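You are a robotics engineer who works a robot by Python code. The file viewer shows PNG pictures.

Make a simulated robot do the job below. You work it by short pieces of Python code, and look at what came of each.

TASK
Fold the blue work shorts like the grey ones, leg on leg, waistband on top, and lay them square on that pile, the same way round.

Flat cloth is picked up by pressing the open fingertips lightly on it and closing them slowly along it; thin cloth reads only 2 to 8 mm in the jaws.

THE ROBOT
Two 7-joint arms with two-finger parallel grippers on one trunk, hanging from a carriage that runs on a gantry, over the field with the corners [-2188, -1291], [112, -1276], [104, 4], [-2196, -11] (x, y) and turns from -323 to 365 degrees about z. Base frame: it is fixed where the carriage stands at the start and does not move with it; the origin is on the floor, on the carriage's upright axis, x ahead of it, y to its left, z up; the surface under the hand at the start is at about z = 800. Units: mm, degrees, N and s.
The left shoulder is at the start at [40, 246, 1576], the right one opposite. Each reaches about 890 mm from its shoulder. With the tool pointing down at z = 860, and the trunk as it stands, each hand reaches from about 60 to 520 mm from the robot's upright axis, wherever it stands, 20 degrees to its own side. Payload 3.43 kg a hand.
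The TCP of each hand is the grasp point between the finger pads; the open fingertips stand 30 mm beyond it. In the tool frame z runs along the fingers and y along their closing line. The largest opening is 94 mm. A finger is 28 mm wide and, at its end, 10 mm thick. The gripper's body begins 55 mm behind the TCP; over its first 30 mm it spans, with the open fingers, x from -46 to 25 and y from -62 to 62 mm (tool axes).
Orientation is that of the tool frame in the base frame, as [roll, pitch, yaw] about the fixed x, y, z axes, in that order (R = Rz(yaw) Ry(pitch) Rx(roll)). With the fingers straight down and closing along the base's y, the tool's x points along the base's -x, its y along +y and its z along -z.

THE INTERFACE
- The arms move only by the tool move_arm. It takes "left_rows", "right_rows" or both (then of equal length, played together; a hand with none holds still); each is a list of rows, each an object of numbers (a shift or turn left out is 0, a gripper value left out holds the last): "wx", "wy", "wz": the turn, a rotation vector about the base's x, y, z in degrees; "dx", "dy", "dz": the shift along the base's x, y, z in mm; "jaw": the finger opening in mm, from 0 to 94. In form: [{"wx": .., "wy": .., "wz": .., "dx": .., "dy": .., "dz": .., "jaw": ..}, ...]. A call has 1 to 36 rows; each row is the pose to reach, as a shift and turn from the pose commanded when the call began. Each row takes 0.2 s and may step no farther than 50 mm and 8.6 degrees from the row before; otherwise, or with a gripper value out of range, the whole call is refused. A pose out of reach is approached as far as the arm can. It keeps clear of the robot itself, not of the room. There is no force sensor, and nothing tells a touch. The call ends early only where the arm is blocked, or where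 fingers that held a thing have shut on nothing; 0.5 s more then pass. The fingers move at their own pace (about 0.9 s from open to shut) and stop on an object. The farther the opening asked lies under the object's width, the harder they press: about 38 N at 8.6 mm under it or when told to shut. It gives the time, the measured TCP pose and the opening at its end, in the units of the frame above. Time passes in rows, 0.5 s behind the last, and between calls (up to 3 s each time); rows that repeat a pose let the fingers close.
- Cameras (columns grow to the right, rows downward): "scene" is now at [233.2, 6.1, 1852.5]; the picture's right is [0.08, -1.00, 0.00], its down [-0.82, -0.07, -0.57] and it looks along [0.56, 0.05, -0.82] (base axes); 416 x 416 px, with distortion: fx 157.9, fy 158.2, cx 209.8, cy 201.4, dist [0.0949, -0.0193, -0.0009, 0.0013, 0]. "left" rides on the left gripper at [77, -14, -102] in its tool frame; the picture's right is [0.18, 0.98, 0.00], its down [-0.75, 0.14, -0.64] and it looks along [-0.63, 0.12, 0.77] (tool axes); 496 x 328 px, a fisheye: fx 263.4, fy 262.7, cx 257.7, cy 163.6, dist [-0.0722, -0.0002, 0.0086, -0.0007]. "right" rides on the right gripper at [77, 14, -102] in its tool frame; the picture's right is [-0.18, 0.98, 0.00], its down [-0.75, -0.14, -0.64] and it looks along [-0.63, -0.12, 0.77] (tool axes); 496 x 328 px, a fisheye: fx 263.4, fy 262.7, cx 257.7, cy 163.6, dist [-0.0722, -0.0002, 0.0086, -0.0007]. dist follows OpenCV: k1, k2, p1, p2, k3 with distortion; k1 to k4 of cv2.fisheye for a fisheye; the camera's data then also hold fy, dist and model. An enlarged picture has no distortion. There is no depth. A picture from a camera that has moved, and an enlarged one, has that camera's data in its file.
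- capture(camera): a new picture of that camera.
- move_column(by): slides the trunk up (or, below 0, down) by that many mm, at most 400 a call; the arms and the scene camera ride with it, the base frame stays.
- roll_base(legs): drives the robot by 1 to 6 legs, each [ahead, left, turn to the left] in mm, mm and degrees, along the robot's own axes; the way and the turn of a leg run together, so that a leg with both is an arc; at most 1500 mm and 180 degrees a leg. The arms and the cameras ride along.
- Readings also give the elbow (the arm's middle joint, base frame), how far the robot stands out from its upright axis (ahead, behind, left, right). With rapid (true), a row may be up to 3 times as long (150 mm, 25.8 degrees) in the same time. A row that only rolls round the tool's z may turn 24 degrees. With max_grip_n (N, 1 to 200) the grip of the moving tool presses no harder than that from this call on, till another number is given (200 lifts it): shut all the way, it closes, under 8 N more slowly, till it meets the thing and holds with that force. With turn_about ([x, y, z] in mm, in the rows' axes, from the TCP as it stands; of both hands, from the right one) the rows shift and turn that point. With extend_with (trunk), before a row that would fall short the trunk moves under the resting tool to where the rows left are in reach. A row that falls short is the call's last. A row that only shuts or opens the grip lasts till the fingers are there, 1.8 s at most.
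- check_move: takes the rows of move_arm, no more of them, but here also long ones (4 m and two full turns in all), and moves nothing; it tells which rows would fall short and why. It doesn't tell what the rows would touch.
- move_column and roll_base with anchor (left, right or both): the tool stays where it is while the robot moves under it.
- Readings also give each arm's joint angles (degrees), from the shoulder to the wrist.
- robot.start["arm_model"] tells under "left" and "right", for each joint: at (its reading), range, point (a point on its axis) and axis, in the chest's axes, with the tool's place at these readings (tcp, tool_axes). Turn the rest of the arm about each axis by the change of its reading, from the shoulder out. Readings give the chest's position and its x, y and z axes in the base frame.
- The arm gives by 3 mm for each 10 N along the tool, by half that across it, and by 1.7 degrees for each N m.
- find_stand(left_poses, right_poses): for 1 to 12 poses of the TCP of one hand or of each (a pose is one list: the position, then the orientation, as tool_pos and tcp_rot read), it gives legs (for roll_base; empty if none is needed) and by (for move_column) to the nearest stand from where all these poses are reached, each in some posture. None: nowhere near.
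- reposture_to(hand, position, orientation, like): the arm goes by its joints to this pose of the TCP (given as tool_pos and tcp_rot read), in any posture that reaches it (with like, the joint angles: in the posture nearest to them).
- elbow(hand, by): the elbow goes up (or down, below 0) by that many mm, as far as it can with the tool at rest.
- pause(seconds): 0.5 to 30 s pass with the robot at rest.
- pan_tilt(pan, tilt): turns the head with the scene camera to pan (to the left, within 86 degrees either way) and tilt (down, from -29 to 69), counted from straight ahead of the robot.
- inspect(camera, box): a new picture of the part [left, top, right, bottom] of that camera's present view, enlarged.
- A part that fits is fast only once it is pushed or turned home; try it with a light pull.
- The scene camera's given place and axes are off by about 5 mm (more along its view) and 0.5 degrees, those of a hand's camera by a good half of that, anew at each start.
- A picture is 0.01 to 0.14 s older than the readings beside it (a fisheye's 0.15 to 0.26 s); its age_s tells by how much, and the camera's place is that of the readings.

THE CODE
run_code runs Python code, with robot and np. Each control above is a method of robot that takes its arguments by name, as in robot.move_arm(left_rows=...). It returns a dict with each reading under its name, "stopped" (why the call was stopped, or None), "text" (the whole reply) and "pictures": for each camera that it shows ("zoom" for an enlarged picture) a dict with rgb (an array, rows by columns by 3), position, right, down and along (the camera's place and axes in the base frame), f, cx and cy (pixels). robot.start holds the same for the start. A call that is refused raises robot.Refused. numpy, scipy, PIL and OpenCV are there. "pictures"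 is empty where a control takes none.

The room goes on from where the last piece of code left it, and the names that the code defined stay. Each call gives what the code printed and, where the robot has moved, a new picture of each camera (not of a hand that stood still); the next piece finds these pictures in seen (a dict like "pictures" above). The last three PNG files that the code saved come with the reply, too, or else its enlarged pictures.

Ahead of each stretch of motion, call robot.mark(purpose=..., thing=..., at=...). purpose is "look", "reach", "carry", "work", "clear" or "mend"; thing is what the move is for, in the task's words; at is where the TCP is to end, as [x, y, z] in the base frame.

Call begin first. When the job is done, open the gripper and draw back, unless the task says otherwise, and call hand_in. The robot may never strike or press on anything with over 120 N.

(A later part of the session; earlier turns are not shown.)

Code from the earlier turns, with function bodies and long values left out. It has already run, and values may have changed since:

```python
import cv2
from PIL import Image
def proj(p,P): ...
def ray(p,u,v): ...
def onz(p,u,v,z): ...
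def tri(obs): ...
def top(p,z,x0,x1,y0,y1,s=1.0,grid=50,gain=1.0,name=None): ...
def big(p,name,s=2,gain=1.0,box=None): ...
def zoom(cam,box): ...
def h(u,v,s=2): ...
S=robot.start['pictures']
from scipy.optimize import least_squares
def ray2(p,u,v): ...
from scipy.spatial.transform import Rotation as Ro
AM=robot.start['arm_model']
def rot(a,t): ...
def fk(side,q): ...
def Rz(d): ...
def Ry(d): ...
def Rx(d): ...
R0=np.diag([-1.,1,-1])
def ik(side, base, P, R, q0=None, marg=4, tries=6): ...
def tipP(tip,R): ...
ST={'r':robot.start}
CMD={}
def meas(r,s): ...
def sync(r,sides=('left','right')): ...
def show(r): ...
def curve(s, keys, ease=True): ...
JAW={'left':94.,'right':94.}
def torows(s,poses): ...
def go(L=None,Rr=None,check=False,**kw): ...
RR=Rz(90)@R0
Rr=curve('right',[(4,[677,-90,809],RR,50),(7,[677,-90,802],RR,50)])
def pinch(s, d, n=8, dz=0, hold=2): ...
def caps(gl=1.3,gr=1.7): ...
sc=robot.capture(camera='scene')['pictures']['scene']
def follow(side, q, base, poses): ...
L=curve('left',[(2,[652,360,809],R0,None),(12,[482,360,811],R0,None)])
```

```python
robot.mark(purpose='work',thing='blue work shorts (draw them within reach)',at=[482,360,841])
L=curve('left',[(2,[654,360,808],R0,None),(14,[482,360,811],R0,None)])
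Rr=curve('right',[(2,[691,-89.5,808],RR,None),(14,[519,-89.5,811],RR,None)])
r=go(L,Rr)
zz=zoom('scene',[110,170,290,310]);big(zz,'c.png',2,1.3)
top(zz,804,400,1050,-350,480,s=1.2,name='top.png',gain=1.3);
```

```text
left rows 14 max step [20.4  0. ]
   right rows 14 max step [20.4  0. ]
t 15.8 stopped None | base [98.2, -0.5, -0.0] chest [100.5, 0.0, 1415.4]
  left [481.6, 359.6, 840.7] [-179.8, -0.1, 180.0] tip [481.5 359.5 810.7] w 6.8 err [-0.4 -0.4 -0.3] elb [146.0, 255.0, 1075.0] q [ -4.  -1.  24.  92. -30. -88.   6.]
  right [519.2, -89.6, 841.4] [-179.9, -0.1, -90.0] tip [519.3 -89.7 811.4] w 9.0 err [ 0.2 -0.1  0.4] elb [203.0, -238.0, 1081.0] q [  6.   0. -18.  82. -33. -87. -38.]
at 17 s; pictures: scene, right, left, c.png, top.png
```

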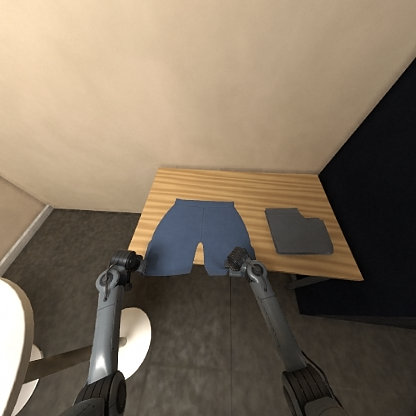

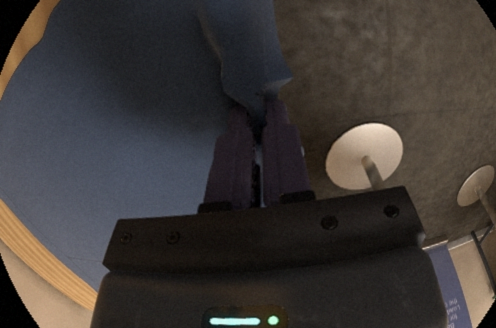

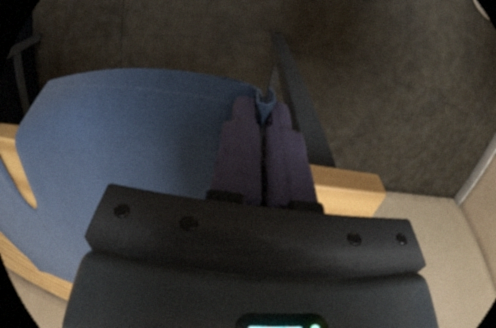

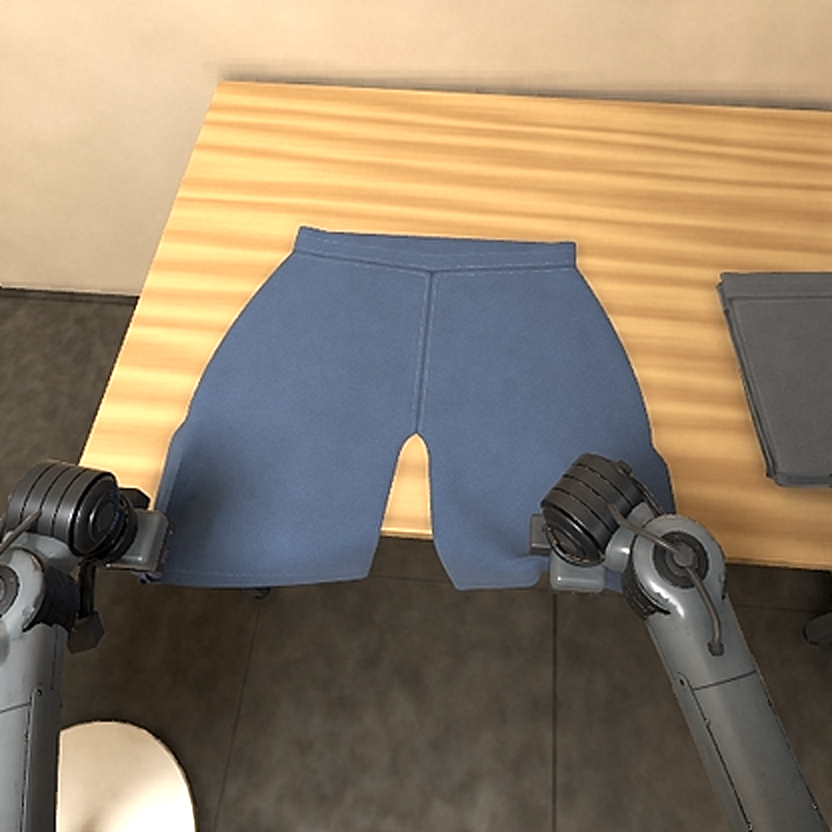

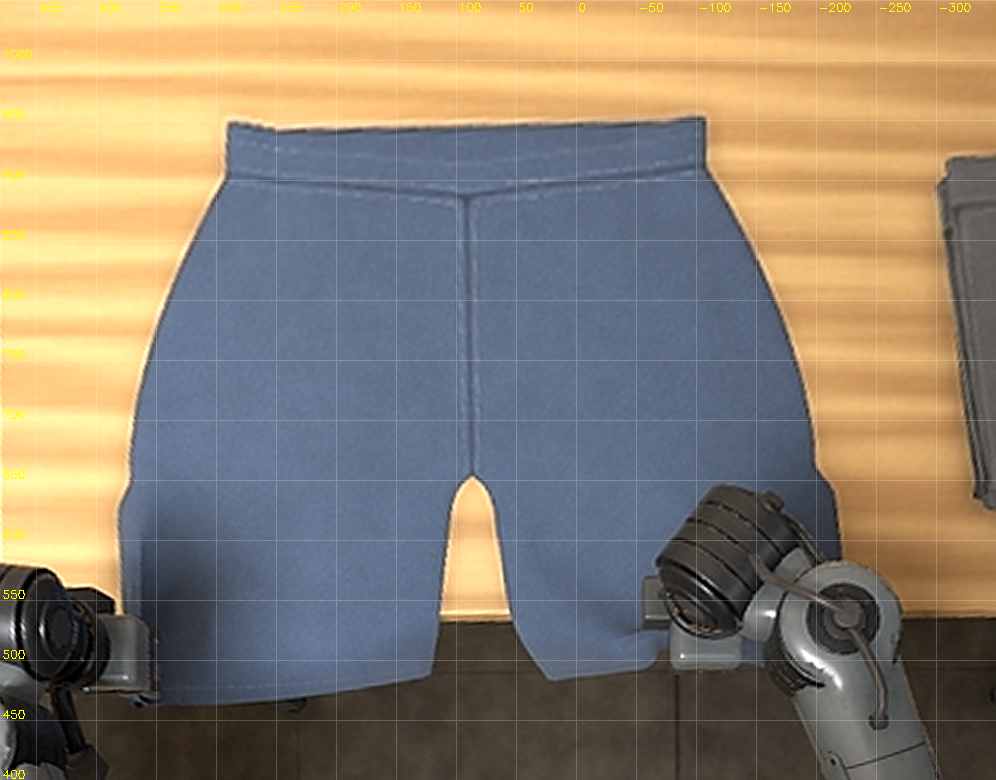

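```python
import time
def segd(a,b,c,d):
    t=np.linspace(0,1,12)[:,None];A=a+(b-a)*t;C=c+(d-c)*t
    return np.linalg.norm(A[:,None]-C[None],axis=2).min()
def links(side,q,base):
    B=Rz(base[3]);p,R,pts=fk(side,q);pts=pts@B.T+base[:3];p=B@p+base[:3];R=B@R
    return [(pts[1],pts[3],55),(pts[3],pts[4],48),(pts[4],pts[5],45),(pts[5],p-70*R[:,2],52),(p-102*R[:,2],p-102*R[:,2]+77*R[:,0],25)]
def clear(ql,qr,base):
    return round(min(segd(a,b,c,d)-r1-r2 for a,b,r1 in links('left',ql,base) for c,d,r2 in links('right',qr,base)))
ql0=ST['r']['left_joint angles'];qr0=[45,10,-10,50,10,-65,30]
def ev(base,tl,Rl,tr,Rrr,ql=None,qr=None):
    base=np.array(base,float)
    a=ik('left',base,tipP(tl,Rl),Rl,q0=ql if ql is not None else ql0,tries=1,marg=2);b=ik('right',base,tipP(tr,Rrr),Rrr,q0=qr if qr is not None else qr0,tries=1,marg=2)
    return a,b,clear(a[1],b[1],base)
t0=time.time()
for y,hd,z,tr in [(0,45,1230,28),(0,45,1280,33),(0,40,1230,32),(0,50,1250,25),(-60,45,1230,36)]:
    Rt=Ry(-tr)@R0;b=[102,y,z,hd]
    a,c,d=ev(b,[482,360,811],R0,[925,272,803],Rt);print('START',b,tr,a,c,d)
    a,c,d=ev(b,[482,86,1060],Ry(-15)@R0,[925,92,955],Rt,a[1],c[1]);print('  apex',a,c,d)
    a,c,d=ev(b,[482,-184,815],Ry(-25)@R0,[925,-60,812],Rt,a[1],c[1]);print('  end ',a,c,d)
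for y,hd in [(-200,45),(-280,45),(-280,30),(-200,25),(-350,40)]:
    Rt=Ry(-28)@R0;b=[102,y,1230,hd]
    a,c,d=ev(b,[482,86,1060],Ry(-15)@R0,[925,92,955],Rt);print('B',b,'apex',a,c,d)
    a,c,d=ev(b,[482,-184,815],Ry(-15)@R0,[925,-60,812],Rt,a[1],c[1]);print('  end ',a,c,d)
print(time.time()-t0)
```

```text
START [102, 0, 1230, 45] 28 (np.float64(0.0), array([  27.,  -19.,  -13.,   75.,  -34., -109.,    7.]), array([158., 242., 959.])) (np.float64(1.6), array([ 65.,   8., -20.,  12.,   0., -56.,  50.]), array([ 554.,   53., 1113.])) 181
  apex (np.float64(81.9), array([  27.,  -21.,  -61.,  108.,   16., -113.,    7.]), array([168., 207., 964.])) (np.float64(0.0), array([ 37.,  22.,   8.,  80.,  -8., -96.,  36.]), array([546., -86., 998.])) 92
  end  (np.float64(65.0), array([ 17., -21., -94.,  85.,   2., -82.,  49.]), array([124., 157., 937.])) (np.float64(0.0), array([ 17.,  21.,  29.,  81., -15., -78.,  28.]), array([ 481., -158.,  940.])) -15
START [102, 0, 1280, 45] 33 (np.float64(0.0), array([  26.,  -15.,  -16.,   69.,  -32., -101.,    8.]), array([ 146.,  255., 1003.])) (np.float64(11.1), array([ 60.,   8., -28.,  12.,   0., -48.,  58.]), array([ 543.,   49., 1136.])) 186
  apex (np.float64(52.1), array([  23.,  -21.,  -60.,  105.,   11., -113.,    9.]), array([ 156.,  195., 1005.])) (np.float64(0.0), array([ 30.,  24.,   5.,  81., -12., -86.,  46.]), array([ 532., -116., 1029.])) 106
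  end  (np.float64(60.0), array([ 16., -21., -96.,  79.,   6., -76.,  47.]), array([118., 152., 985.])) (np.float64(0.0), array([ 10.,  26.,  21.,  78., -17., -65.,  42.]), array([ 474., -200.,  990.])) 9
START [102, 0, 1230, 40] 32 (np.float64(0.0), array([  24.,  -17.,   -8.,   81.,  -34., -111.,    7.]), array([162., 239., 947.])) (np.float64(13.4), array([ 65.,   3., -27.,  12.,  -0., -53.,  54.]), array([ 537.,   40., 1110.])) 183
  apex (np.float64(85.1), array([  25.,  -21.,  -55.,  109.,    7., -113.,   13.]), array([178., 196., 958.])) (np.float64(0.0), array([ 39.,  20.,  -1.,  78., -10., -91.,  41.]), array([ 539., -107., 1004.])) 106
  end  (np.float64(56.4), array([ 19., -21., -92.,  85.,   1., -84.,  53.]), array([147., 163., 942.])) (np.float64(0.0), array([ 18.,  23.,  18.,  80., -16., -73.,  36.]), array([ 476., -189.,  946.])) -17
START [102, 0, 1250, 50] 25 (np.float64(0.0), array([  29.,  -19.,  -18.,   67.,  -32., -103.,    7.]), array([149., 250., 989.])) (np.float64(0.0), array([ 57.,  12.,  -8.,  23.,   9., -61.,  38.]), array([ 558.,   54., 1094.])) 186
  apex (np.float64(70.6), array([  27.,  -21.,  -66.,  106.,   22., -113.,    2.]), array([150., 209., 984.])) (np.float64(0.0), array([ 32.,  24.,  13.,  82.,   4., -97.,  24.]), array([ 547.,  -74., 1005.])) 83
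  end  (np.float64(69.4), array([ 14., -21., -97.,  83.,   6., -79.,  43.]), array([ 98., 145., 953.])) (np.float64(0.0), array([ 15.,  19.,  37.,  81.,  -4., -80.,  14.]), array([ 481., -127.,  952.])) -6
START [102, -60, 1230, 45] 36 (np.float64(0.0), array([  32.,  -16.,   -8.,   69.,  -33., -106.,    2.]), array([165., 217., 972.])) (np.float64(24.0), array([ 65.,   4., -33.,  12.,  -0., -51.,  62.]), array([ 535.,   13., 1108.])) 180
  apex (np.float64(81.5), array([  25.,  -21.,  -51.,  108.,    9., -113.,    3.]), array([164., 147., 961.])) (np.float64(0.0), array([ 39.,  24.,  -5.,  78., -11., -89.,  50.]), array([ 556., -148., 1008.])) 138
  end  (np.float64(26.6), array([ 18., -21., -89.,  85.,  -0., -86.,  47.]), array([131., 104., 941.])) (np.float64(0.0), array([ 14.,  28.,  12.,  83., -15., -71.,  47.]), array([ 491., -249.,  949.])) -5
B [102, -200, 1230, 45] apex (np.float64(79.5), array([  28.,  -21.,  -29.,  105.,   -0., -113.,  -10.]), array([170.,  27., 967.])) (np.float64(0.0), array([ 65.,   9., -16.,  37.,  13., -80.,  34.]), array([ 559., -153., 1113.])) 127
  end  (np.float64(0.0), array([ 15., -18., -71.,  89.,  10., -97.,  17.]), array([114., -28., 930.])) (np.float64(0.0), array([ 35.,  17.,  -1.,  62.,  10., -76.,  29.]), array([ 525., -265.,  984.])) 4
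B [102, -280, 1230, 45] apex (np.float64(73.1), array([  33.,  -19.,  -19.,   99.,   -0., -113.,  -19.]), array([183., -23., 982.])) (np.float64(29.3), array([ 78.,   2., -21.,  12.,  -0., -68.,  51.]), array([ 545., -189., 1186.])) 149
  end  (np.float64(0.0), array([ 14., -13., -61.,  94.,  10., -98.,   8.]), array([ 94., -86., 919.])) (np.float64(0.0), array([ 48.,  11.,  -8.,  43.,  15., -69.,  29.]), array([ 538., -281., 1029.])) 37
B [102, -280, 1230, 30] apex (np.float64(98.6), array([  24.,   -9.,  -10.,  116.,   -0., -113.,  -18.]), array([185., -18., 938.])) (np.float64(86.1), array([ 77., -12., -25.,  12.,  -0., -62.,  51.]), array([ 500., -237., 1186.])) 157
  end  (np.float64(0.0), array([  12.,   -4.,  -54.,  104.,    8., -101.,   17.]), array([115., -43., 905.])) (np.float64(26.9), array([ 66.,  -3., -23.,  12.,  -0., -54.,  47.]), array([ 521., -285., 1119.])) 61
B [102, -200, 1230, 25] apex (np.float64(107.2), array([  16.,   -7.,  -17.,  126.,   -0., -113.,   -7.]), array([168.,  46., 917.])) (np.float64(57.5), array([ 77., -13., -23.,  12.,  -0., -63.,  46.]), array([ 500., -189., 1186.])) 147
  end  (np.float64(0.0), array([  15.,   -6.,  -61.,  101.,    8., -102.,   29.]), array([154.,  26., 912.])) (np.float64(7.6), array([ 66.,  -3., -21.,  12.,  -0., -54.,  40.]), array([ 519., -243., 1117.])) 39
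B [102, -350, 1230, 40] apex (np.float64(73.7), array([  37.,  -14.,   -7.,   98.,   -0., -113.,  -26.]), array([199., -59., 986.])) (np.float64(92.6), array([ 78.,  -6., -24.,  12.,  -0., -63.,  55.]), array([ 517., -262., 1186.])) 167
  end  (np.float64(0.0), array([ 12.,  -8., -49., 100.,   8., -99.,   2.]), array([  87., -132.,  909.])) (np.float64(26.9), array([ 66.,   2., -23.,  12.,  -0., -56.,  51.]), array([ 538., -306., 1119.])) 81
3.7792043685913086
at 17 s; pictures: none, as the robot has not moved
```

```python
def mg(side,q):
    rg=np.array(AM[side]['range']);return int(np.min(np.minimum(q-rg[:,0],rg[:,1]-q)))
def f1(a): return f"e{a[0]:.0f} q{a[1].astype(int).tolist()} el{a[2].astype(int).tolist()}"
def T(p,rl=0,yw=0): return Rz(yw)@Rx(rl)@Ry(-p)@R0   # p: fingers point forward; rl>0: fingers point to +y
for hd,z,tr in [(45,1260,33),(50,1300,33),(55,1330,33)]:
  for yb in (-270,):
    b=[102,0,z,hd];b2=[102,yb,z,hd]
    print('----',b,tr)
    a,c,d=ev(b,[482,360,811],R0,[920,272,803],T(tr));print('start',f1(a),f1(c),d)
    a,c,d=ev(b,[482,250,1010],T(40,-10),[920,205,915],T(tr,10),a[1],c[1]);print('up   ',f1(a),f1(c),d)
    a1,c1,d=ev(b,[482,86,1050],T(40,-25),[920,92,950],T(tr,10),a[1],c[1]);print('apex0',f1(a1),f1(c1),d)
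    a1,c1,d=ev(b2,[482,86,1050],T(40,-25),[920,92,950],T(tr,20),a1[1],c1[1]);print('apex1',f1(a1),f1(c1),d)
    a,c,d=ev(b2,[482,-184,815],T(25,-15),[920,-60,812],T(tr-10,30),a[1],c[1]);print('end  ',f1(a),f1(c),d)
```

```text
---- [102, 0, 1260, 45] 33
start e0 q[26, -16, -15, 72, -33, -104, 8] el[150, 250, 985] e0 q[62, 7, -27, 12, 1, -51, 57] el[544, 53, 1124] 176
up    e0 q[5, -21, -31, 120, 18, -99, -29] el[92, 145, 953] e0 q[38, 18, -3, 69, -9, -76, 53] el[536, -63, 1024] 225
apex0 e0 q[5, -21, -55, 122, 34, -99, -13] el[91, 132, 956] e0 q[28, 18, 17, 86, -17, -84, 44] el[509, -98, 992] 130
apex1 e29 q[24, -21, -16, 109, 55, -113, -60] el[156, -51, 985] e0 q[58, 6, -9, 40, 2, -61, 52] el[542, -225, 1108] 219
end   e0 q[-7, -19, -46, 98, 22, -81, -21] el[38, -172, 947] e0 q[36, 12, 21, 53, -25, -55, 52] el[516, -320, 1011] 101
---- [102, 0, 1300, 50] 33
start e0 q[30, -17, -23, 60, -28, -95, 6] el[141, 261, 1036] e0 q[55, 11, -18, 16, 9, -49, 47] el[545, 60, 1132] 164
up    e31 q[11, -21, -17, 107, -82, -79, 57] el[95, 172, 998] e0 q[31, 18, 4, 71, 3, -73, 41] el[521, -51, 1039] 199
apex0 e33 q[9, -21, -38, 111, -82, -74, 86] el[91, 153, 998] e0 q[21, 17, 23, 88, -5, -81, 32] el[492, -88, 1011] 106
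apex1 e0 q[49, 16, -37, 96, -82, -22, 98] el[52, 172, 1103] e0 q[51, 8, -1, 46, 10, -60, 42] el[533, -215, 1112] 216
end   e0 q[12, -9, -51, 86, -47, -67, 55] el[55, -62, 981] e0 q[32, 11, 32, 54, -20, -54, 40] el[505, -297, 1036] 88
---- [102, 0, 1330, 55] 33
start e0 q[34, -20, -29, 48, -22, -86, 1] el[142, 262, 1085] e0 q[48, 15, -10, 22, 13, -48, 43] el[546, 61, 1132] 163
up    e0 q[31, -2, -40, 101, -82, -57, 85] el[63, 315, 1054] e0 q[25, 18, 11, 73, 7, -70, 36] el[512, -41, 1052] 199
apex0 e0 q[31, -10, -54, 107, -82, -56, 110] el[99, 276, 1057] e0 q[16, 16, 31, 90, -1, -78, 27] el[480, -75, 1028] 100
apex1 e0 q[46, 8, -36, 88, -82, -26, 89] el[49, 135, 1115] e0 q[45, 10, 6, 51, 14, -59, 37] el[526, -206, 1115] 205
end   e0 q[26, -7, -69, 78, -48, -52, 70] el[72, -9, 1037] e0 q[29, 12, 41, 54, -19, -52, 36] el[503, -283, 1055] 84
at 17 s; pictures: none, as the robot has not moved
```

```python
def T2(p,rl=0,yw=0): return Rz(yw)@Rx(rl)@Ry(-p)@Rz(180)@R0
robot.mark(purpose='clear',thing='right hem of the blue work shorts',at=[747,-343,1063])
Rr=curve('right',[(4,[503,-89.5,812],RR,46),(8,[510,-100,900],RR,46),(13,[630,-215,995],Rz(112)@Rx(-0)@R0,46),(19,[747,-343,1036],T2(25,0,-45),46)])
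r=go(None,Rr)
if r is not None:
    robot.mark(purpose='reach',thing='left waist corner of the blue work shorts',at=[905,272,830])
    r=robot.roll_base(legs=[[0,0,45]],anchor='left');sync(r,('right',));show(r)
```

```text
right rows 19 max step [45.6  7.8]
t 21.2 stopped None | base [98.1, -0.5, -0.0] chest [100.5, 0.0, 1416.0]
  left [481.9, 359.7, 840.7] [-179.8, -0.2, -180.0] tip [481.8 359.6 810.7] w 6.8 err [-0.1 -0.3 -0.3] elb [147.0, 255.0, 1076.0] q [ -4.  -1.  24.  92. -30. -88.   6.]
  right [737.3, -334.3, 1062.9] [-179.9, -24.8, -45.0] tip [ 746.2 -343.2 1035.7] w 46.1 err [-0.7 -0.3 -0.3] elb [348.0, -328.0, 1159.0] q [ 34.  14.  -4.  77. -44. -93. -93.]
t 28.3 stopped None | base [96.9, -0.2, 44.4] chest [100.1, -0.1, 1416.0]
  left [484.6, 356.0, 839.9] [-179.9, -0.2, 179.7] tip [484.5 355.9 809.9] w 6.8 err [ 2.6 -4.  -1.1] elb [155.9, 283.0, 1153.0] q [ 32. -12. -27.  42. -20. -75.   4.]
  right [788.4, 208.0, 1062.9] [-179.9, -24.8, -0.5] tip [ 801.   207.9 1035.7] w 46.1 err [0. 0. 0.] elb [506.0, -60.0, 1159.0] q [ 34.  14.  -4.  77. -44. -93. -93.]
at 28 s; pictures: scene, right, left
```

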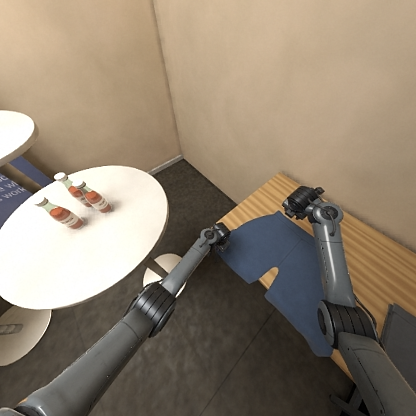

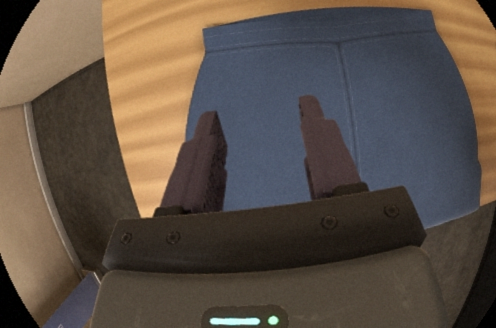

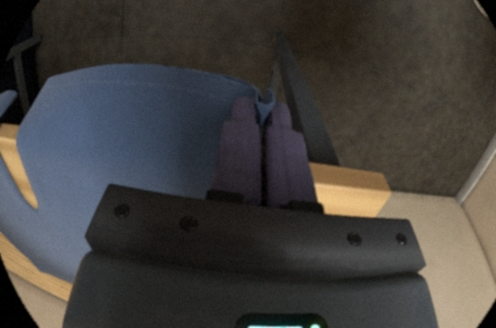

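```python
zw0=zoom('right',[170,0,270,100]); pr0=seen['right']
r=robot.move_column(by=-156,anchor='left');sync(r);show(r)
r=robot.pan_tilt(pan=-42,tilt=55);
zw1=zoom('right',[150,0,270,120]);big(zw0,'a.png',2,1.5)
zz=zoom('scene',[90,90,330,330]);big(zz,'c.png',2,1.3)
```

```text
t 30.4 stopped None | base [96.9, -0.2, 44.4] chest [100.0, 0.0, 1317.8]
  left [484.3, 356.2, 840.5] [-179.9, -0.2, 179.7] tip [484.2 356.1 810.5] w 6.8 err [0. 0. 0.] elb [141.0, 264.0, 1039.0] q [ 27. -13. -20.  64. -27. -94.   6.]
  right [788.2, 208.2, 965.0] [-179.9, -24.7, -0.5] tip [800.7 208.1 937.7] w 46.1 err [0. 0. 0.] elb [506.0, -60.0, 1061.0] q [ 34.  14.  -4.  78. -44. -93. -93.]
at 32 s; pictures: scene, right, a.png, c.png
```

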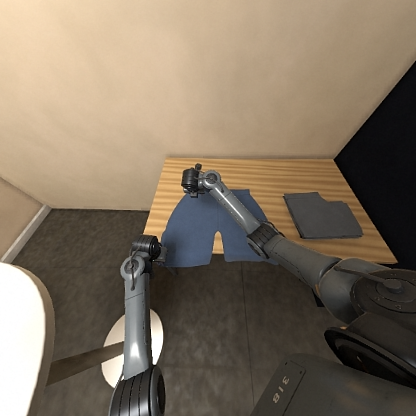

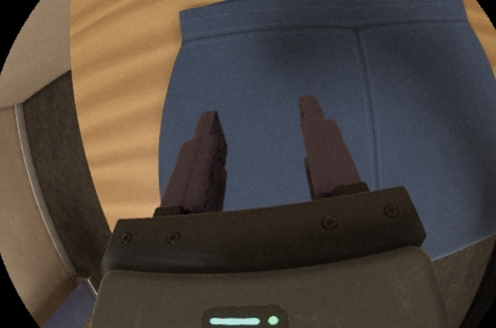

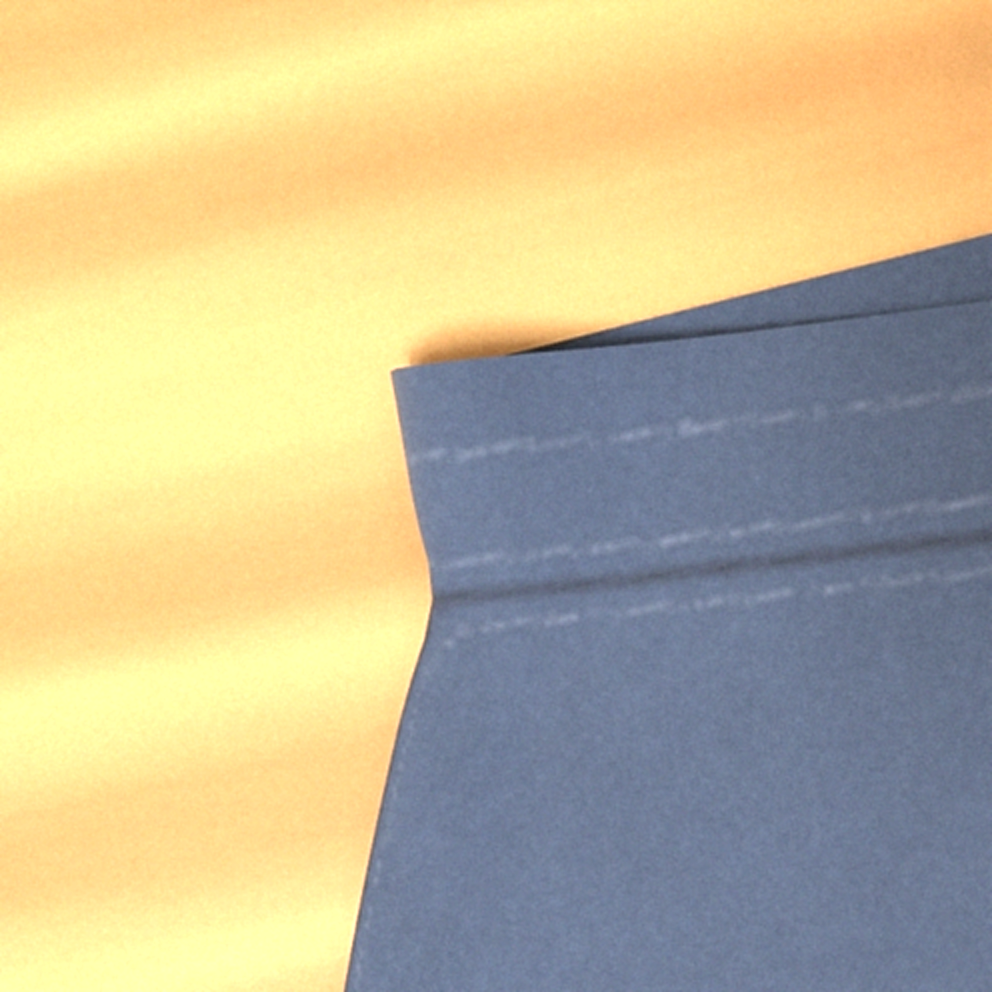

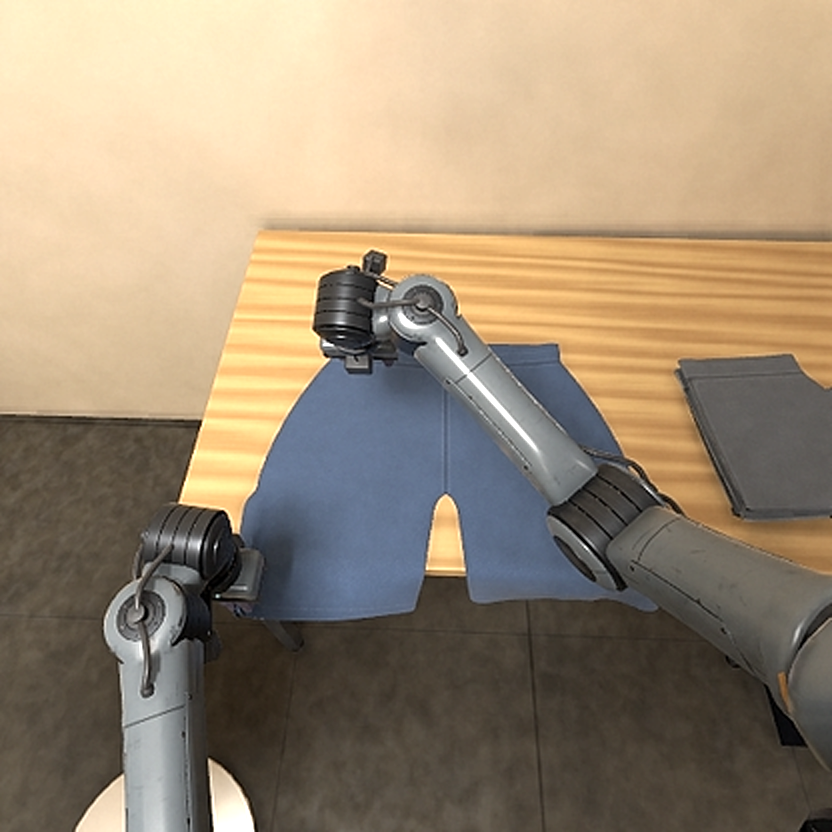

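```python
print(ST['r']['text'])
print('-----');print(r['text'])
big(zw1,'a.png',2,1.5)
for z in (803,810,816): print(z,onz(zw0,*h(392,370),z).round(1),onz(zw0,*h(434,600),z).round(1))
top(pr0,805,560,1000,-260,420,s=1.4,gain=1.5,name='top.png')
for p in (30,35,40,45):
    print(p);go(None,curve('right',[(8,[915,272,835],T2(p),45),(12,[918,272,802],T2(p),45)]),check=True)
```

```text
t: 30.4
left_tool_pos: [484.3, 356.2, 840.5]
left_tcp_rot: [-179.9, -0.2, 179.7]
left_width: 6.8
left_joint angles: [26.9, -13.0, -20.1, 63.8, -26.9, -94.2, 5.8]
left_elbow: [141.0, 264.0, 1039.0]
left hand out of reach, approached as far as the arm can: row 1
right_tool_pos: [788.2, 208.2, 965.0]
right_tcp_rot: [-179.9, -24.7, -0.5]
right_width: 46.1
right_joint angles: [33.5, 14.2, -4.0, 77.5, -44.2, -93.4, -93.4]
right_elbow: [506.0, -60.0, 1061.0]
trunk travel left (down, up): [-470.0, 311.0]
robot x, y, heading: [96.9, -0.2, 44.4]
stands out: [680.0, 90.0, 320.0, 390.0]
chest position: [100.0, 0.0, 1317.8]
chest axes: [[0.7131, 0.701, 0.0], [-0.701, 0.7131, 0.0], [0.0, 0.0, 1.0]]
head pan, tilt: [4.7, 55.6]
-----
t: 32.2
left_tool_pos: [484.1, 356.3, 839.9]
left_tcp_rot: [-179.9, -0.2, 179.7]
left_width: 6.8
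left_joint angles: [27.0, -13.0, -20.1, 63.7, -26.9, -94.1, 5.8]
left_elbow: [141.0, 264.0, 1039.0]
right_tool_pos: [788.3, 207.9, 964.5]
right_tcp_rot: [-179.9, -24.7, -0.5]
right_width: 46.1
right_joint angles: [33.5, 14.3, -4.1, 77.5, -44.2, -93.3, -93.4]
right_elbow: [506.0, -60.0, 1061.0]
trunk travel left (down, up): [-470.0, 311.0]
robot x, y, heading: [96.9, -0.2, 44.4]
stands out: [680.0, 90.0, 320.0, 390.0]
chest position: [100.0, 0.0, 1317.8]
chest axes: [[0.7131, 0.701, 0.0], [-0.701, 0.7131, 0.0], [0.0, 0.0, 1.0]]
head pan, tilt: [-42.1, 54.9]
803 [940.2 289.2 803. ] [898.8 290.7 803. ]
810 [937.9 287.5 810. ] [897.3 288.9 810. ]
816 [936. 286. 816.] [896.  287.4 816. ]
30
   right rows 12 max step [29.2  1. ]
CHECK right hand would fall short: row 7, 8, 9, 10, 11, 12 (row 7: the arm is stretched; short by 6.0 mm and 0.0 degrees; the last pose is in reach with the trunk moved by -100.0 mm; with extend_with the robot looks for a place from which the rows are in reach)
35
   right rows 12 max step [29.1  1.9]
CHECK right hand would fall short: row 8, 9, 10, 11, 12 (row 8: the arm is stretched; short by 11.0 mm and 0.0 degrees; the last pose is in reach with the trunk moved by -100.0 mm; with extend_with the robot looks for a place from which the rows are in reach)
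40
   right rows 12 max step [29.   2.8]
CHECK right hand would fall short: row 8, 9, 10, 11, 12 (row 8: the arm is stretched; short by 4.0 mm and 0.0 degrees; the last pose is in reach with the trunk moved by -50.0 mm; with extend_with the robot looks for a place from which the rows are in reach)
45
   right rows 12 max step [29.   3.7]
CHECK right hand would fall short: row 9, 10, 11, 12 (row 9: the arm is stretched; short by 9.0 mm and 0.0 degrees; the last pose is in reach with the trunk moved by -50.0 mm; with extend_with the robot looks for a place from which the rows are in reach)
at 32 s; pictures: scene, a.png, top.png
```

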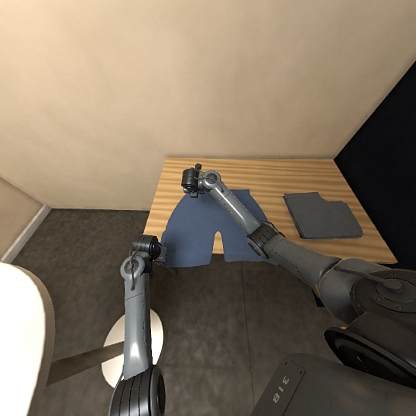

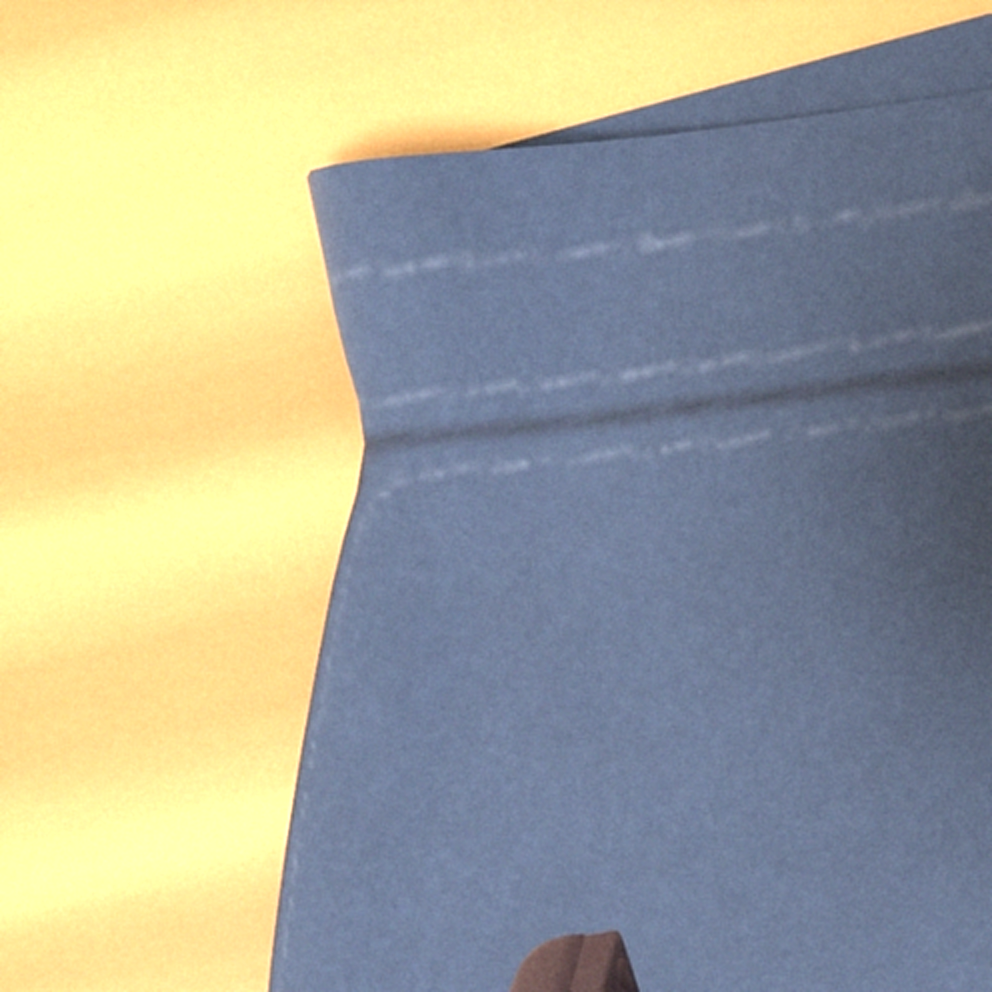

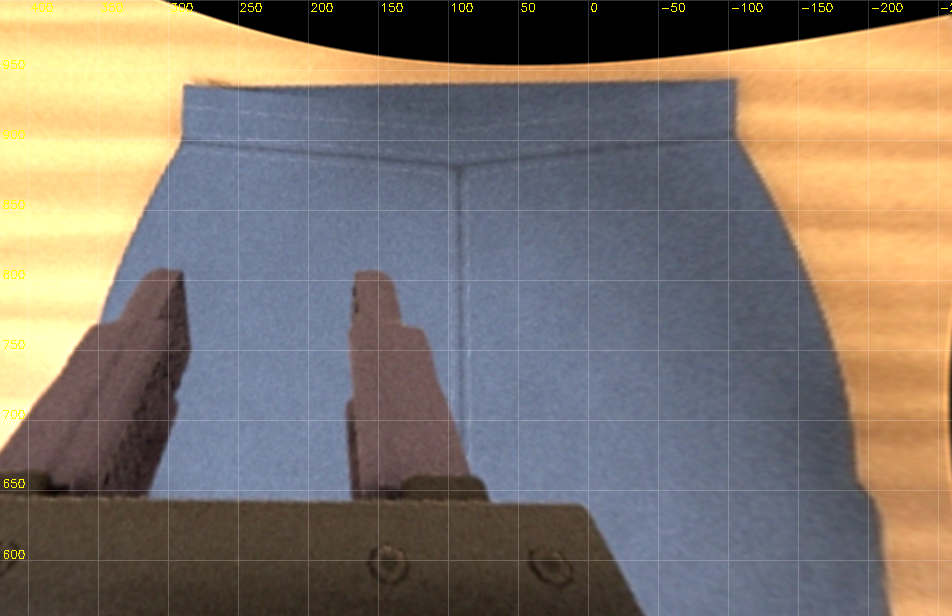

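```python
sync(r)
tl=CMD['left'][0]+30*CMD['left'][1][:,2]
def chk(L=None,Rr=None):
    a={}
    import io,contextlib
    with contextlib.redirect_stdout(io.StringIO()):
        if L: a['left_rows']=torows('left',L)
        if Rr: a['right_rows']=torows('right',Rr)
    return robot.check_move(**a)['text'][:330]
for dz in (30,60,90):
    print('up',dz,chk(curve('left',[(4,tl+[0,0,dz],R0,None)])))
print('up60 tilt15',chk(curve('left',[(4,tl+[0,0,60],T(15),None)])))
for p,rl in ((20,0),(40,-10),(40,-25),(20,-25),(0,-25),(60,-25)):
    k=[(3,tl+[0,0,60],R0,None),(10,[482,250,1070],T(p,rl/2),None),(16,[482,86,1110],T(p,rl),None)]
    print(p,rl,chk(curve('left',k)))
```

```text
up 30 every row is in reach
up 60 every row is in reach
up 90 every row is in reach
up60 tilt15 every row is in reach
20 0 every row is in reach
40 -10 every row is in reach
40 -25 every row is in reach
20 -25 every row is in reach
0 -25 every row is in reach
60 -25 every row is in reach
at 32 s; pictures: scene
```

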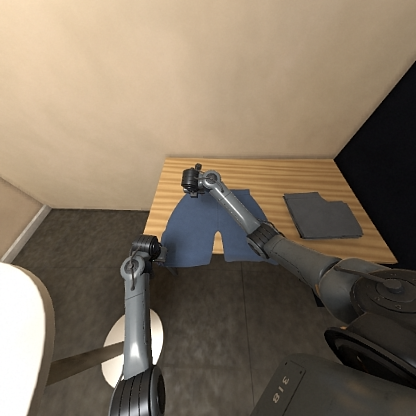

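```python
r=robot.move_column(by=-62,anchor='left');sync(r);show(r)
for p in (30,33,36,40):
    print(p,chk(None,curve('right',[(8,[915,272,830],T2(p),45),(12,[922,272,804],T2(p),45)])))
print(tri([(zw0,*h(392,370)),(zw1,*h(310,173))]),tri([(zw0,*h(434,600)),(zw1,*h(366,443))]))
```

```text
t 33.1 stopped None | base [96.9, -0.2, 44.4] chest [100.1, 0.1, 1307.6]
  left [484.3, 356.2, 840.1] [-179.9, -0.2, 179.7] tip [484.2 356.1 810.1] w 6.8 err [0. 0. 0.] elb [142.0, 261.0, 1029.0] q [ 27. -14. -20.  66. -26. -96.   5.]
  right [788.6, 208.4, 955.5] [-179.9, -24.8, -0.5] tip [801.2 208.3 928.3] w 46.1 err [0. 0. 0.] elb [506.0, -59.0, 1051.0] q [ 34.  14.  -4.  78. -44. -93. -94.]
30 right hand would fall short: row 7, 8, 9, 10, 11, 12 (row 7: the arm is stretched; short by 4.0 mm and 0.0 degrees; the last pose is in reach with the trunk moved by -100.0 mm; with extend_with the robot looks for a place from which the rows are in reach)
33 right hand would fall short: row 8, 9, 10, 11, 12 (row 8: the arm is stretched; short by 11.0 mm and 0.0 degrees; the last pose is in reach with the trunk moved by -100.0 mm; with extend_with the robot looks for a place from which the rows are in reach)
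36 right hand would fall short: row 8, 9, 10, 11, 12 (row 8: the arm is stretched; short by 6.0 mm and 0.0 degrees; the last pose is in reach with the trunk moved by -50.0 mm; with extend_with the robot looks for a place from which the rows are in reach)
40 right hand would fall short: row 9, 10, 11, 12 (row 9: the arm is stretched; short by 10.0 mm and 0.0 degrees; the last pose is in reach with the trunk moved by -50.0 mm; with extend_with the robot looks for a place from which the rows are in reach)
(array([938.19912345, 287.61428426, 809.24606548]), [0.0, 0.0]) (array([897.84625951, 289.56215018, 807.36858778]), [0.0, 0.0])
at 33 s; pictures: scene, right
```

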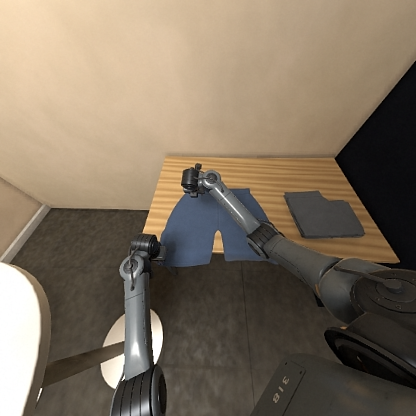

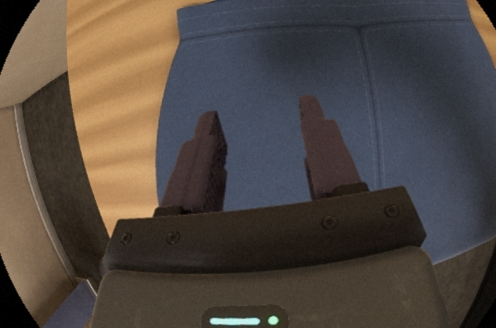

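```python
print([l for l in r['text'].split('\n') if 'reach' in l])
D=58
tl=CMD['left'][0]+30*CMD['left'][1][:,2]
for p in (30,33,36,39):
    print(p,chk(None,curve('right',[(8,[915,272,830+D],T2(p),45),(12,[922,272,804+D],T2(p),45)])))
```

```text
['left hand out of reach, approached as far as the arm can: row 1']
30 right hand would fall short: row 11, 12 (row 11: the arm is stretched; short by 7.0 mm and 0.0 degrees; the last pose is in reach with the trunk moved by -50.0 mm; with extend_with the robot looks for a place from which the rows are in reach)
33 every row is in reach
36 every row is in reach
39 every row is in reach
at 33 s; pictures: scene
```

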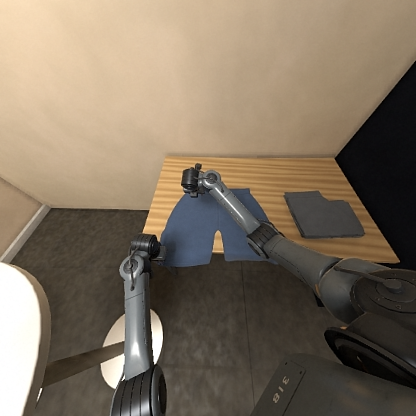

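```python
RW=T2(35)
L=curve('left',[(8,[484,356,812+D],R0,None)])
Rr=curve('right',[(8,[918,272,836+D],RW,46)])
r=go(L,Rr)
r=robot.move_column(by=-D);sync(r);show(r)
big(robot.capture(camera='right')['pictures']['right'],'b.png',2,1.6)
```

```text
left rows 8 max step [11.   0.1]
   right rows 8 max step [24.6  1.9]
t 36.1 stopped stopped in row 1 (left hand): the arm was blocked; the commanded pose is now the measured one | base [96.9, -0.2, 44.4] chest [100.1, -0.2, 1307.4]
  left [484.5, 353.6, 837.4] [-179.9, -0.2, 179.8] tip [484.4 353.5 807.4] w 7.2 err [  0.5  -2.4 -62.6] elb [197.0, 363.0, 1127.0] q [ 54.  -5. -56.  42. -82. -50.  78.]
  right [788.7, 208.0, 955.2] [-179.9, -24.8, -0.5] tip [801.3 207.9 928. ] w 46.1 err [-112.1  -64.    36.6] elb [506.0, -59.0, 1051.0] q [ 34.  14.  -4.  78. -44. -93. -94.]
t 37.7 stopped None | base [96.9, -0.2, 44.4] chest [100.3, 0.1, 1249.1]
  left [484.7, 354.3, 780.7] [-179.9, -0.2, 179.7] tip [484.6 354.2 750.7] w 7.2 err [0. 0. 0.] elb [197.0, 363.0, 1070.0] q [ 55.  -5. -56.  43. -83. -49.  78.]
  right [789.4, 208.8, 898.4] [-179.9, -24.8, -0.5] tip [802.  208.7 871.2] w 46.1 err [0. 0. 0.] elb [506.0, -59.0, 992.0] q [ 34.  14.  -4.  78. -43. -94. -94.]
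at 38 s; pictures: scene, right, left, b.png
```

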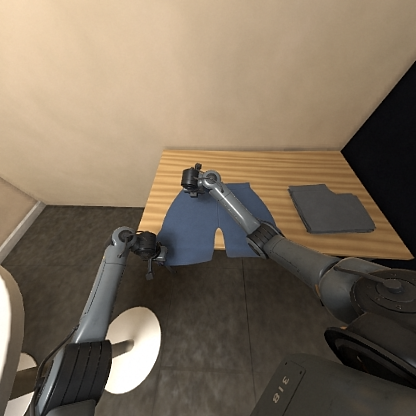

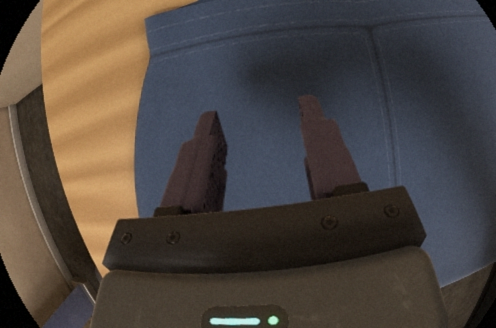

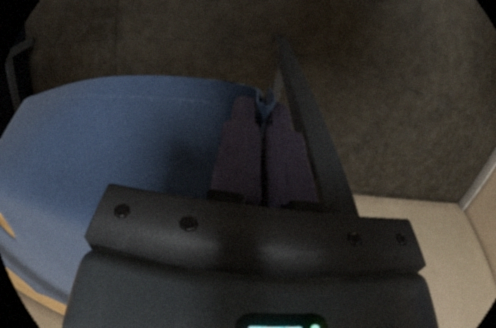

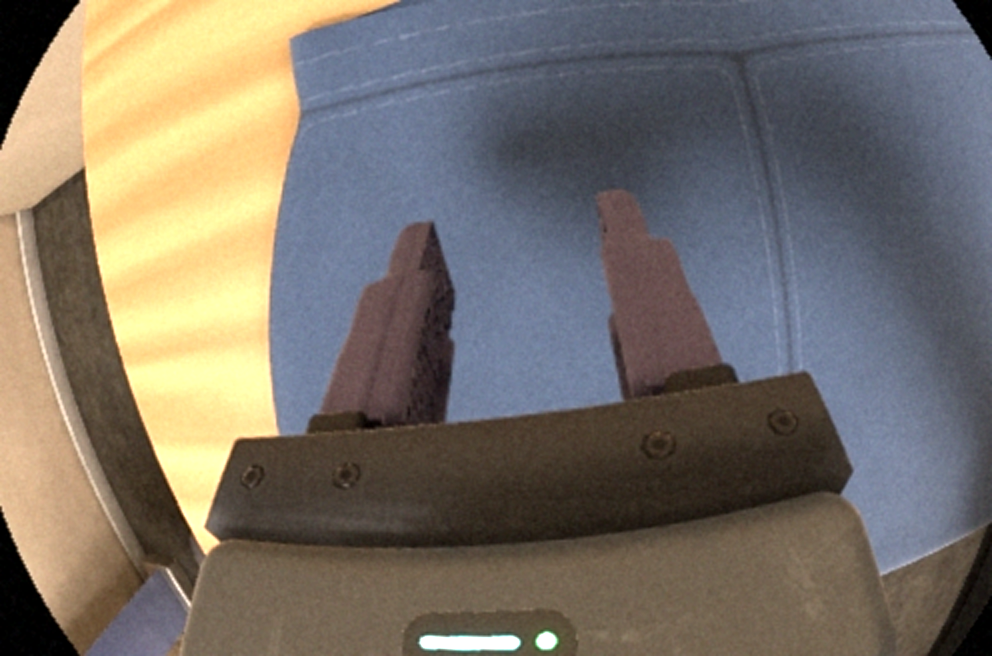

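```python
robot.mark(purpose='look',thing='high round table beside the left elbow',at=[485,354,781])
r=robot.pan_tilt(pan=25,tilt=48);sync(r);show(r)
sc=robot.capture(camera='scene')['pictures']['scene'];big(sc,'a.png',2,1.0)
zt=zoom('scene',[0,60,280,340]);big(zt,'b.png',2,1.0)
th=np.radians(np.arange(0,360,6))
im=cv2.resize(np.ascontiguousarray(sc['rgb']),None,fx=2,fy=2,interpolation=cv2.INTER_CUBIC)
for u,v in proj(sc,np.c_[127+270*np.cos(th),658+270*np.sin(th),np.full(len(th),1172)]): cv2.circle(im,(int(2*u),int(2*v)),2,(255,0,0),-1)
Image.fromarray(im).save('a.png')
```

```text
t 40.2 stopped None | base [96.9, -0.2, 44.4] chest [100.1, 0.0, 1249.0]
  left [484.4, 353.9, 780.2] [-179.9, -0.2, 179.7] tip [484.3 353.8 750.2] w 7.2 err [0. 0. 0.] elb [197.0, 363.0, 1070.0] q [ 55.  -5. -56.  43. -83. -49.  78.]
  right [788.3, 208.4, 897.1] [-179.9, -24.7, -0.5] tip [800.8 208.3 869.8] w 46.1 err [0. 0. 0.] elb [506.0, -60.0, 992.0] q [ 34.  14.  -4.  78. -43. -94. -94.]
at 40 s; pictures: scene, b.png, a.png
```

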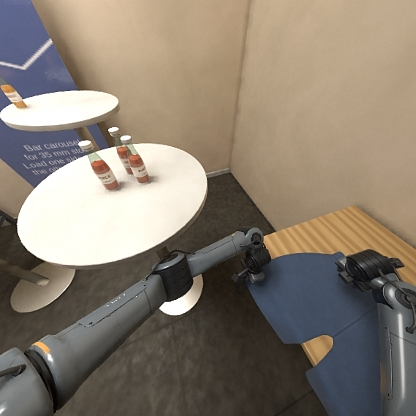

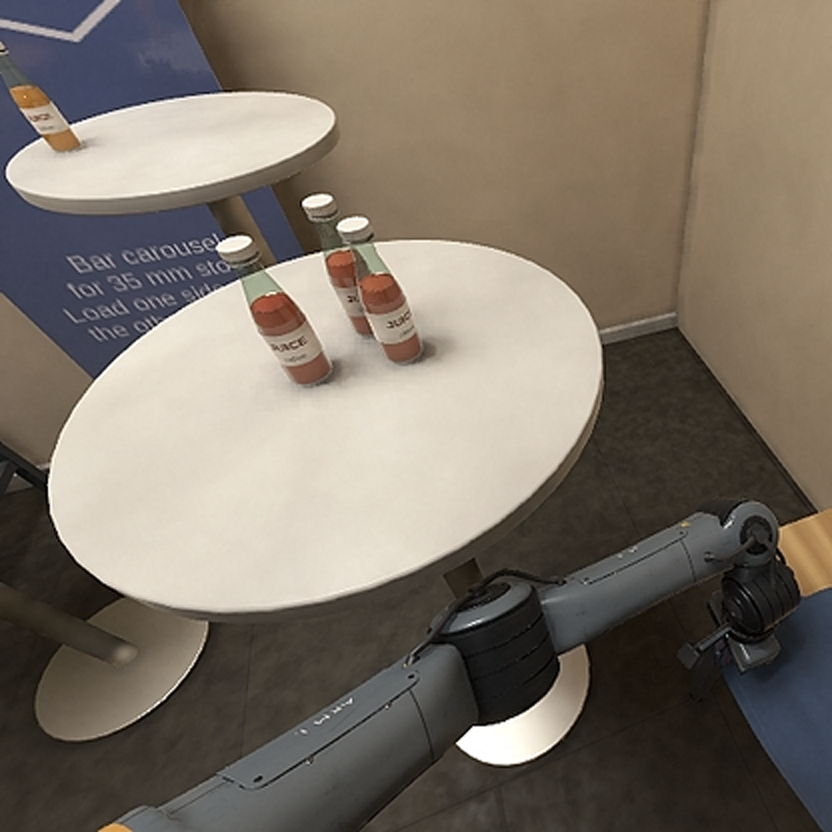

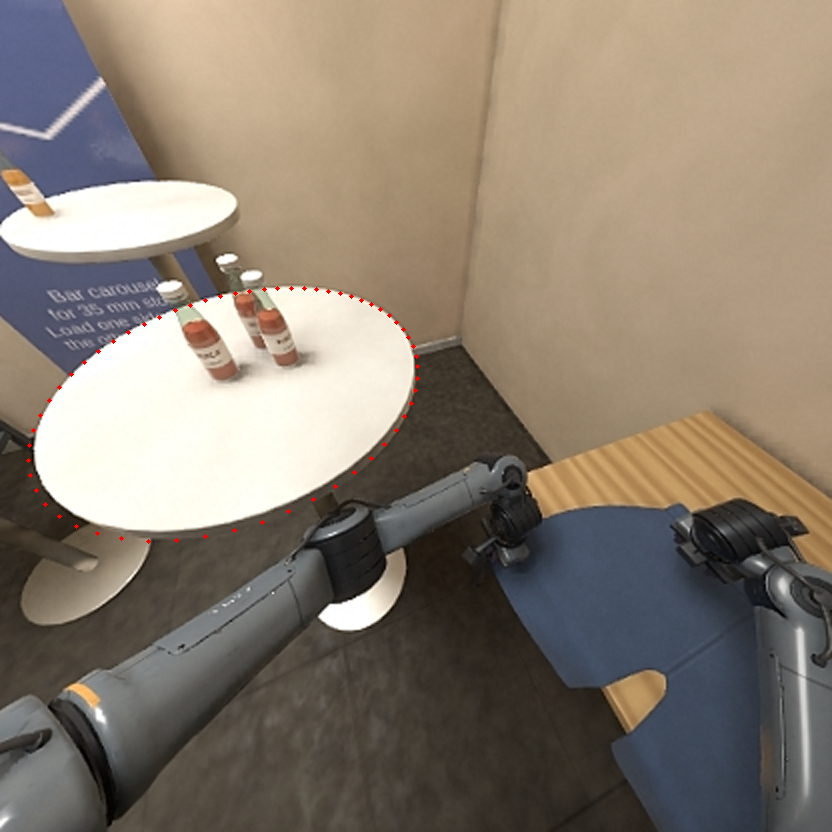

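```python
print('bottle bases',[onz(sc,*h(u,v),1172).round() for u,v in ((226,372),(286,359))], 'at start',onz(S['scene'],*h(12,636),1172).round())
def barclear(q,base):
    m=1e9
    for a,b,rad in links('left',q,np.array(base,float)):
        Pp=a+(b-a)*np.linspace(0,1,25)[:,None]
        dr=np.maximum(np.hypot(Pp[:,0]-127,Pp[:,1]-658)-267,0);dz=np.maximum(np.maximum(1140-Pp[:,2],Pp[:,2]-1172),0)
        m=min(m,(np.hypot(dr,dz)-rad).min())
    return round(m)
B0=[100.1,0,1249,44.5]
ql=np.array(ST['r']['left_joint angles'])
print('now',barclear(ql,B0),'at block',barclear(ql,[100.1,0,1307,44.5]))
def swivel(side,q,base,P,R,zel):
    base=np.array(base,float);B=Rz(base[3]);Pc=B.T@(P-base[:3]);Rc=B.T@R
    def f(x):
        p,r_,pts=fk(side,x);return np.r_[p-Pc,Ro.from_matrix(r_@Rc.T).as_rotvec()*300,pts[3][2]+base[2]-zel]
    s=least_squares(f,q);return s.x,np.linalg.norm(s.fun)
for zel in (1040,1010,990,975):
    q,e=swivel('left',ql,B0,*CMD['left'],zel)
    print(zel,q.round(),round(e,1),links('left',q,np.array(B0))[0][1].round(),barclear(q,B0))
    L=curve('left',[(6,[484,350,800],T(35),None),(12,[484,310,900],T(50,-5),None),(18,[484,250,990],T(55,-10),None)])
    for (e,qq,el) in follow('left',q,B0,L)[2::3]: print('    ',e,qq.astype(int).tolist(),el,barclear(qq,B0))
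```

```text
bottle bases [array([  82.,  672., 1172.]), array([ 175.,  674., 1172.])] at start [ 187.  668. 1172.]
now 14 at block -17
1040 [ 47.  -8. -35.  43. -82. -70.  67.] 0.0 [ 188.  338. 1040.] 44
     0.0 [35, 1, -35, 70, -77, -66, 66] [117. 348. 986.] 63
     0.0 [24, 15, -39, 94, -52, -54, 53] [ 21. 365. 957.] 79
     0.0 [21, 18, -38, 104, -47, -50, 53] [ -7. 365. 952.] 83
     0.0 [19, 18, -35, 112, -49, -51, 58] [-10. 356. 947.] 57
     0.0 [20, 14, -34, 119, -58, -54, 69] [ 11. 347. 945.] 36
     0.0 [22, 11, -34, 122, -64, -57, 78] [ 32. 342. 948.] 34
1010 [ 39. -12. -19.  49. -74. -87.  51.] 0.0 [ 176.  306. 1010.] 75
     0.0 [28, -4, -23, 72, -73, -77, 52] [115. 307. 967.] 92
     0.0 [18, 9, -30, 94, -52, -59, 43] [ 23. 324. 938.] 103
     0.0 [14, 11, -28, 104, -49, -55, 43] [ -1. 315. 930.] 95
     0.0 [12, 9, -26, 112, -53, -55, 49] [ -1. 301. 926.] 70
     0.0 [13, 4, -25, 118, -63, -59, 61] [ 22. 287. 926.] 48
     0.0 [15, 1, -25, 122, -71, -62, 70] [ 44. 278. 929.] 40
990 [ 33. -14. -15.  56. -59. -93.  34.] 0.0 [162. 283. 990.] 95
     0.0 [23, -8, -17, 75, -62, -83, 37] [110. 276. 954.] 111
     0.0 [14, 4, -24, 95, -50, -63, 33] [ 27. 289. 927.] 120
     0.0 [10, 5, -22, 104, -49, -58, 34] [  7. 276. 921.] 104
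     0.0 [8, 2, -19, 111, -56, -59, 41] [ 11. 257. 918.] 80
     0.0 [8, -4, -18, 118, -67, -63, 53] [ 36. 235. 920.] 56
     0.0 [10, -9, -18, 121, -76, -66, 62] [ 59. 221. 925.] 48
975 [ 28. -14. -17.  63. -39. -95.  16.] 0.0 [148. 266. 975.] 108
     0.0 [19, -10, -16, 80, -43, -86, 16] [100. 249. 944.] 125
     0.0 [8, -4, -16, 96, -42, -69, 15] [ 37. 235. 920.] 141
     0.0 [4, -7, -12, 104, -47, -64, 17] [ 26. 209. 916.] 122
     0.0 [1, -13, -8, 111, -56, -66, 23] [ 41. 173. 921.] 103
     0.0 [0, -22, -6, 118, -68, -71, 32] [ 71. 134. 936.] 80
     0.0 [3, -22, -9, 121, -80, -73, 49] [ 84. 145. 939.] 63
at 40 s; pictures: none, as the robot has not moved
```

```python
robot.mark(purpose='mend',thing='left elbow, away from the round table',at=[484,354,780])
r=robot.elbow(hand='left',by=-72);sync(r);show(r)
print('bar clearance',barclear(r['left_joint angles'],B0))
r=robot.pan_tilt(pan=-42,tilt=55);sync(r)
pr=robot.capture(camera='right')['pictures']['right']
top(pr,806,700,980,-200,400,s=1.8,gain=1.5,name='top.png')
zz=zoom('scene',[100,120,320,300]);big(zz,'c.png',2,1.3)
top(zz,804,400,1050,-350,480,s=1.2,name='top2.png',gain=1.3);
```

```text
t 41.9 stopped None | base [96.9, -0.2, 44.4] chest [100.2, 0.2, 1248.4]
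  left [484.9, 354.5, 780.0] [-179.9, -0.2, 179.7] tip [484.8 354.4 750. ] w 7.2 err [0. 0. 0.] elb [170.0, 295.0, 1001.0] q [ 36. -13. -16.  52. -68. -91.  44.]
  right [788.5, 208.7, 897.3] [-179.9, -24.8, -0.5] tip [801.1 208.6 870.1] w 46.1 err [0. 0. 0.] elb [506.0, -59.0, 991.0] q [ 34.  14.  -4.  78. -44. -94. -94.]
bar clearance 84
at 44 s; pictures: scene, top.png, c.png, top2.png
```

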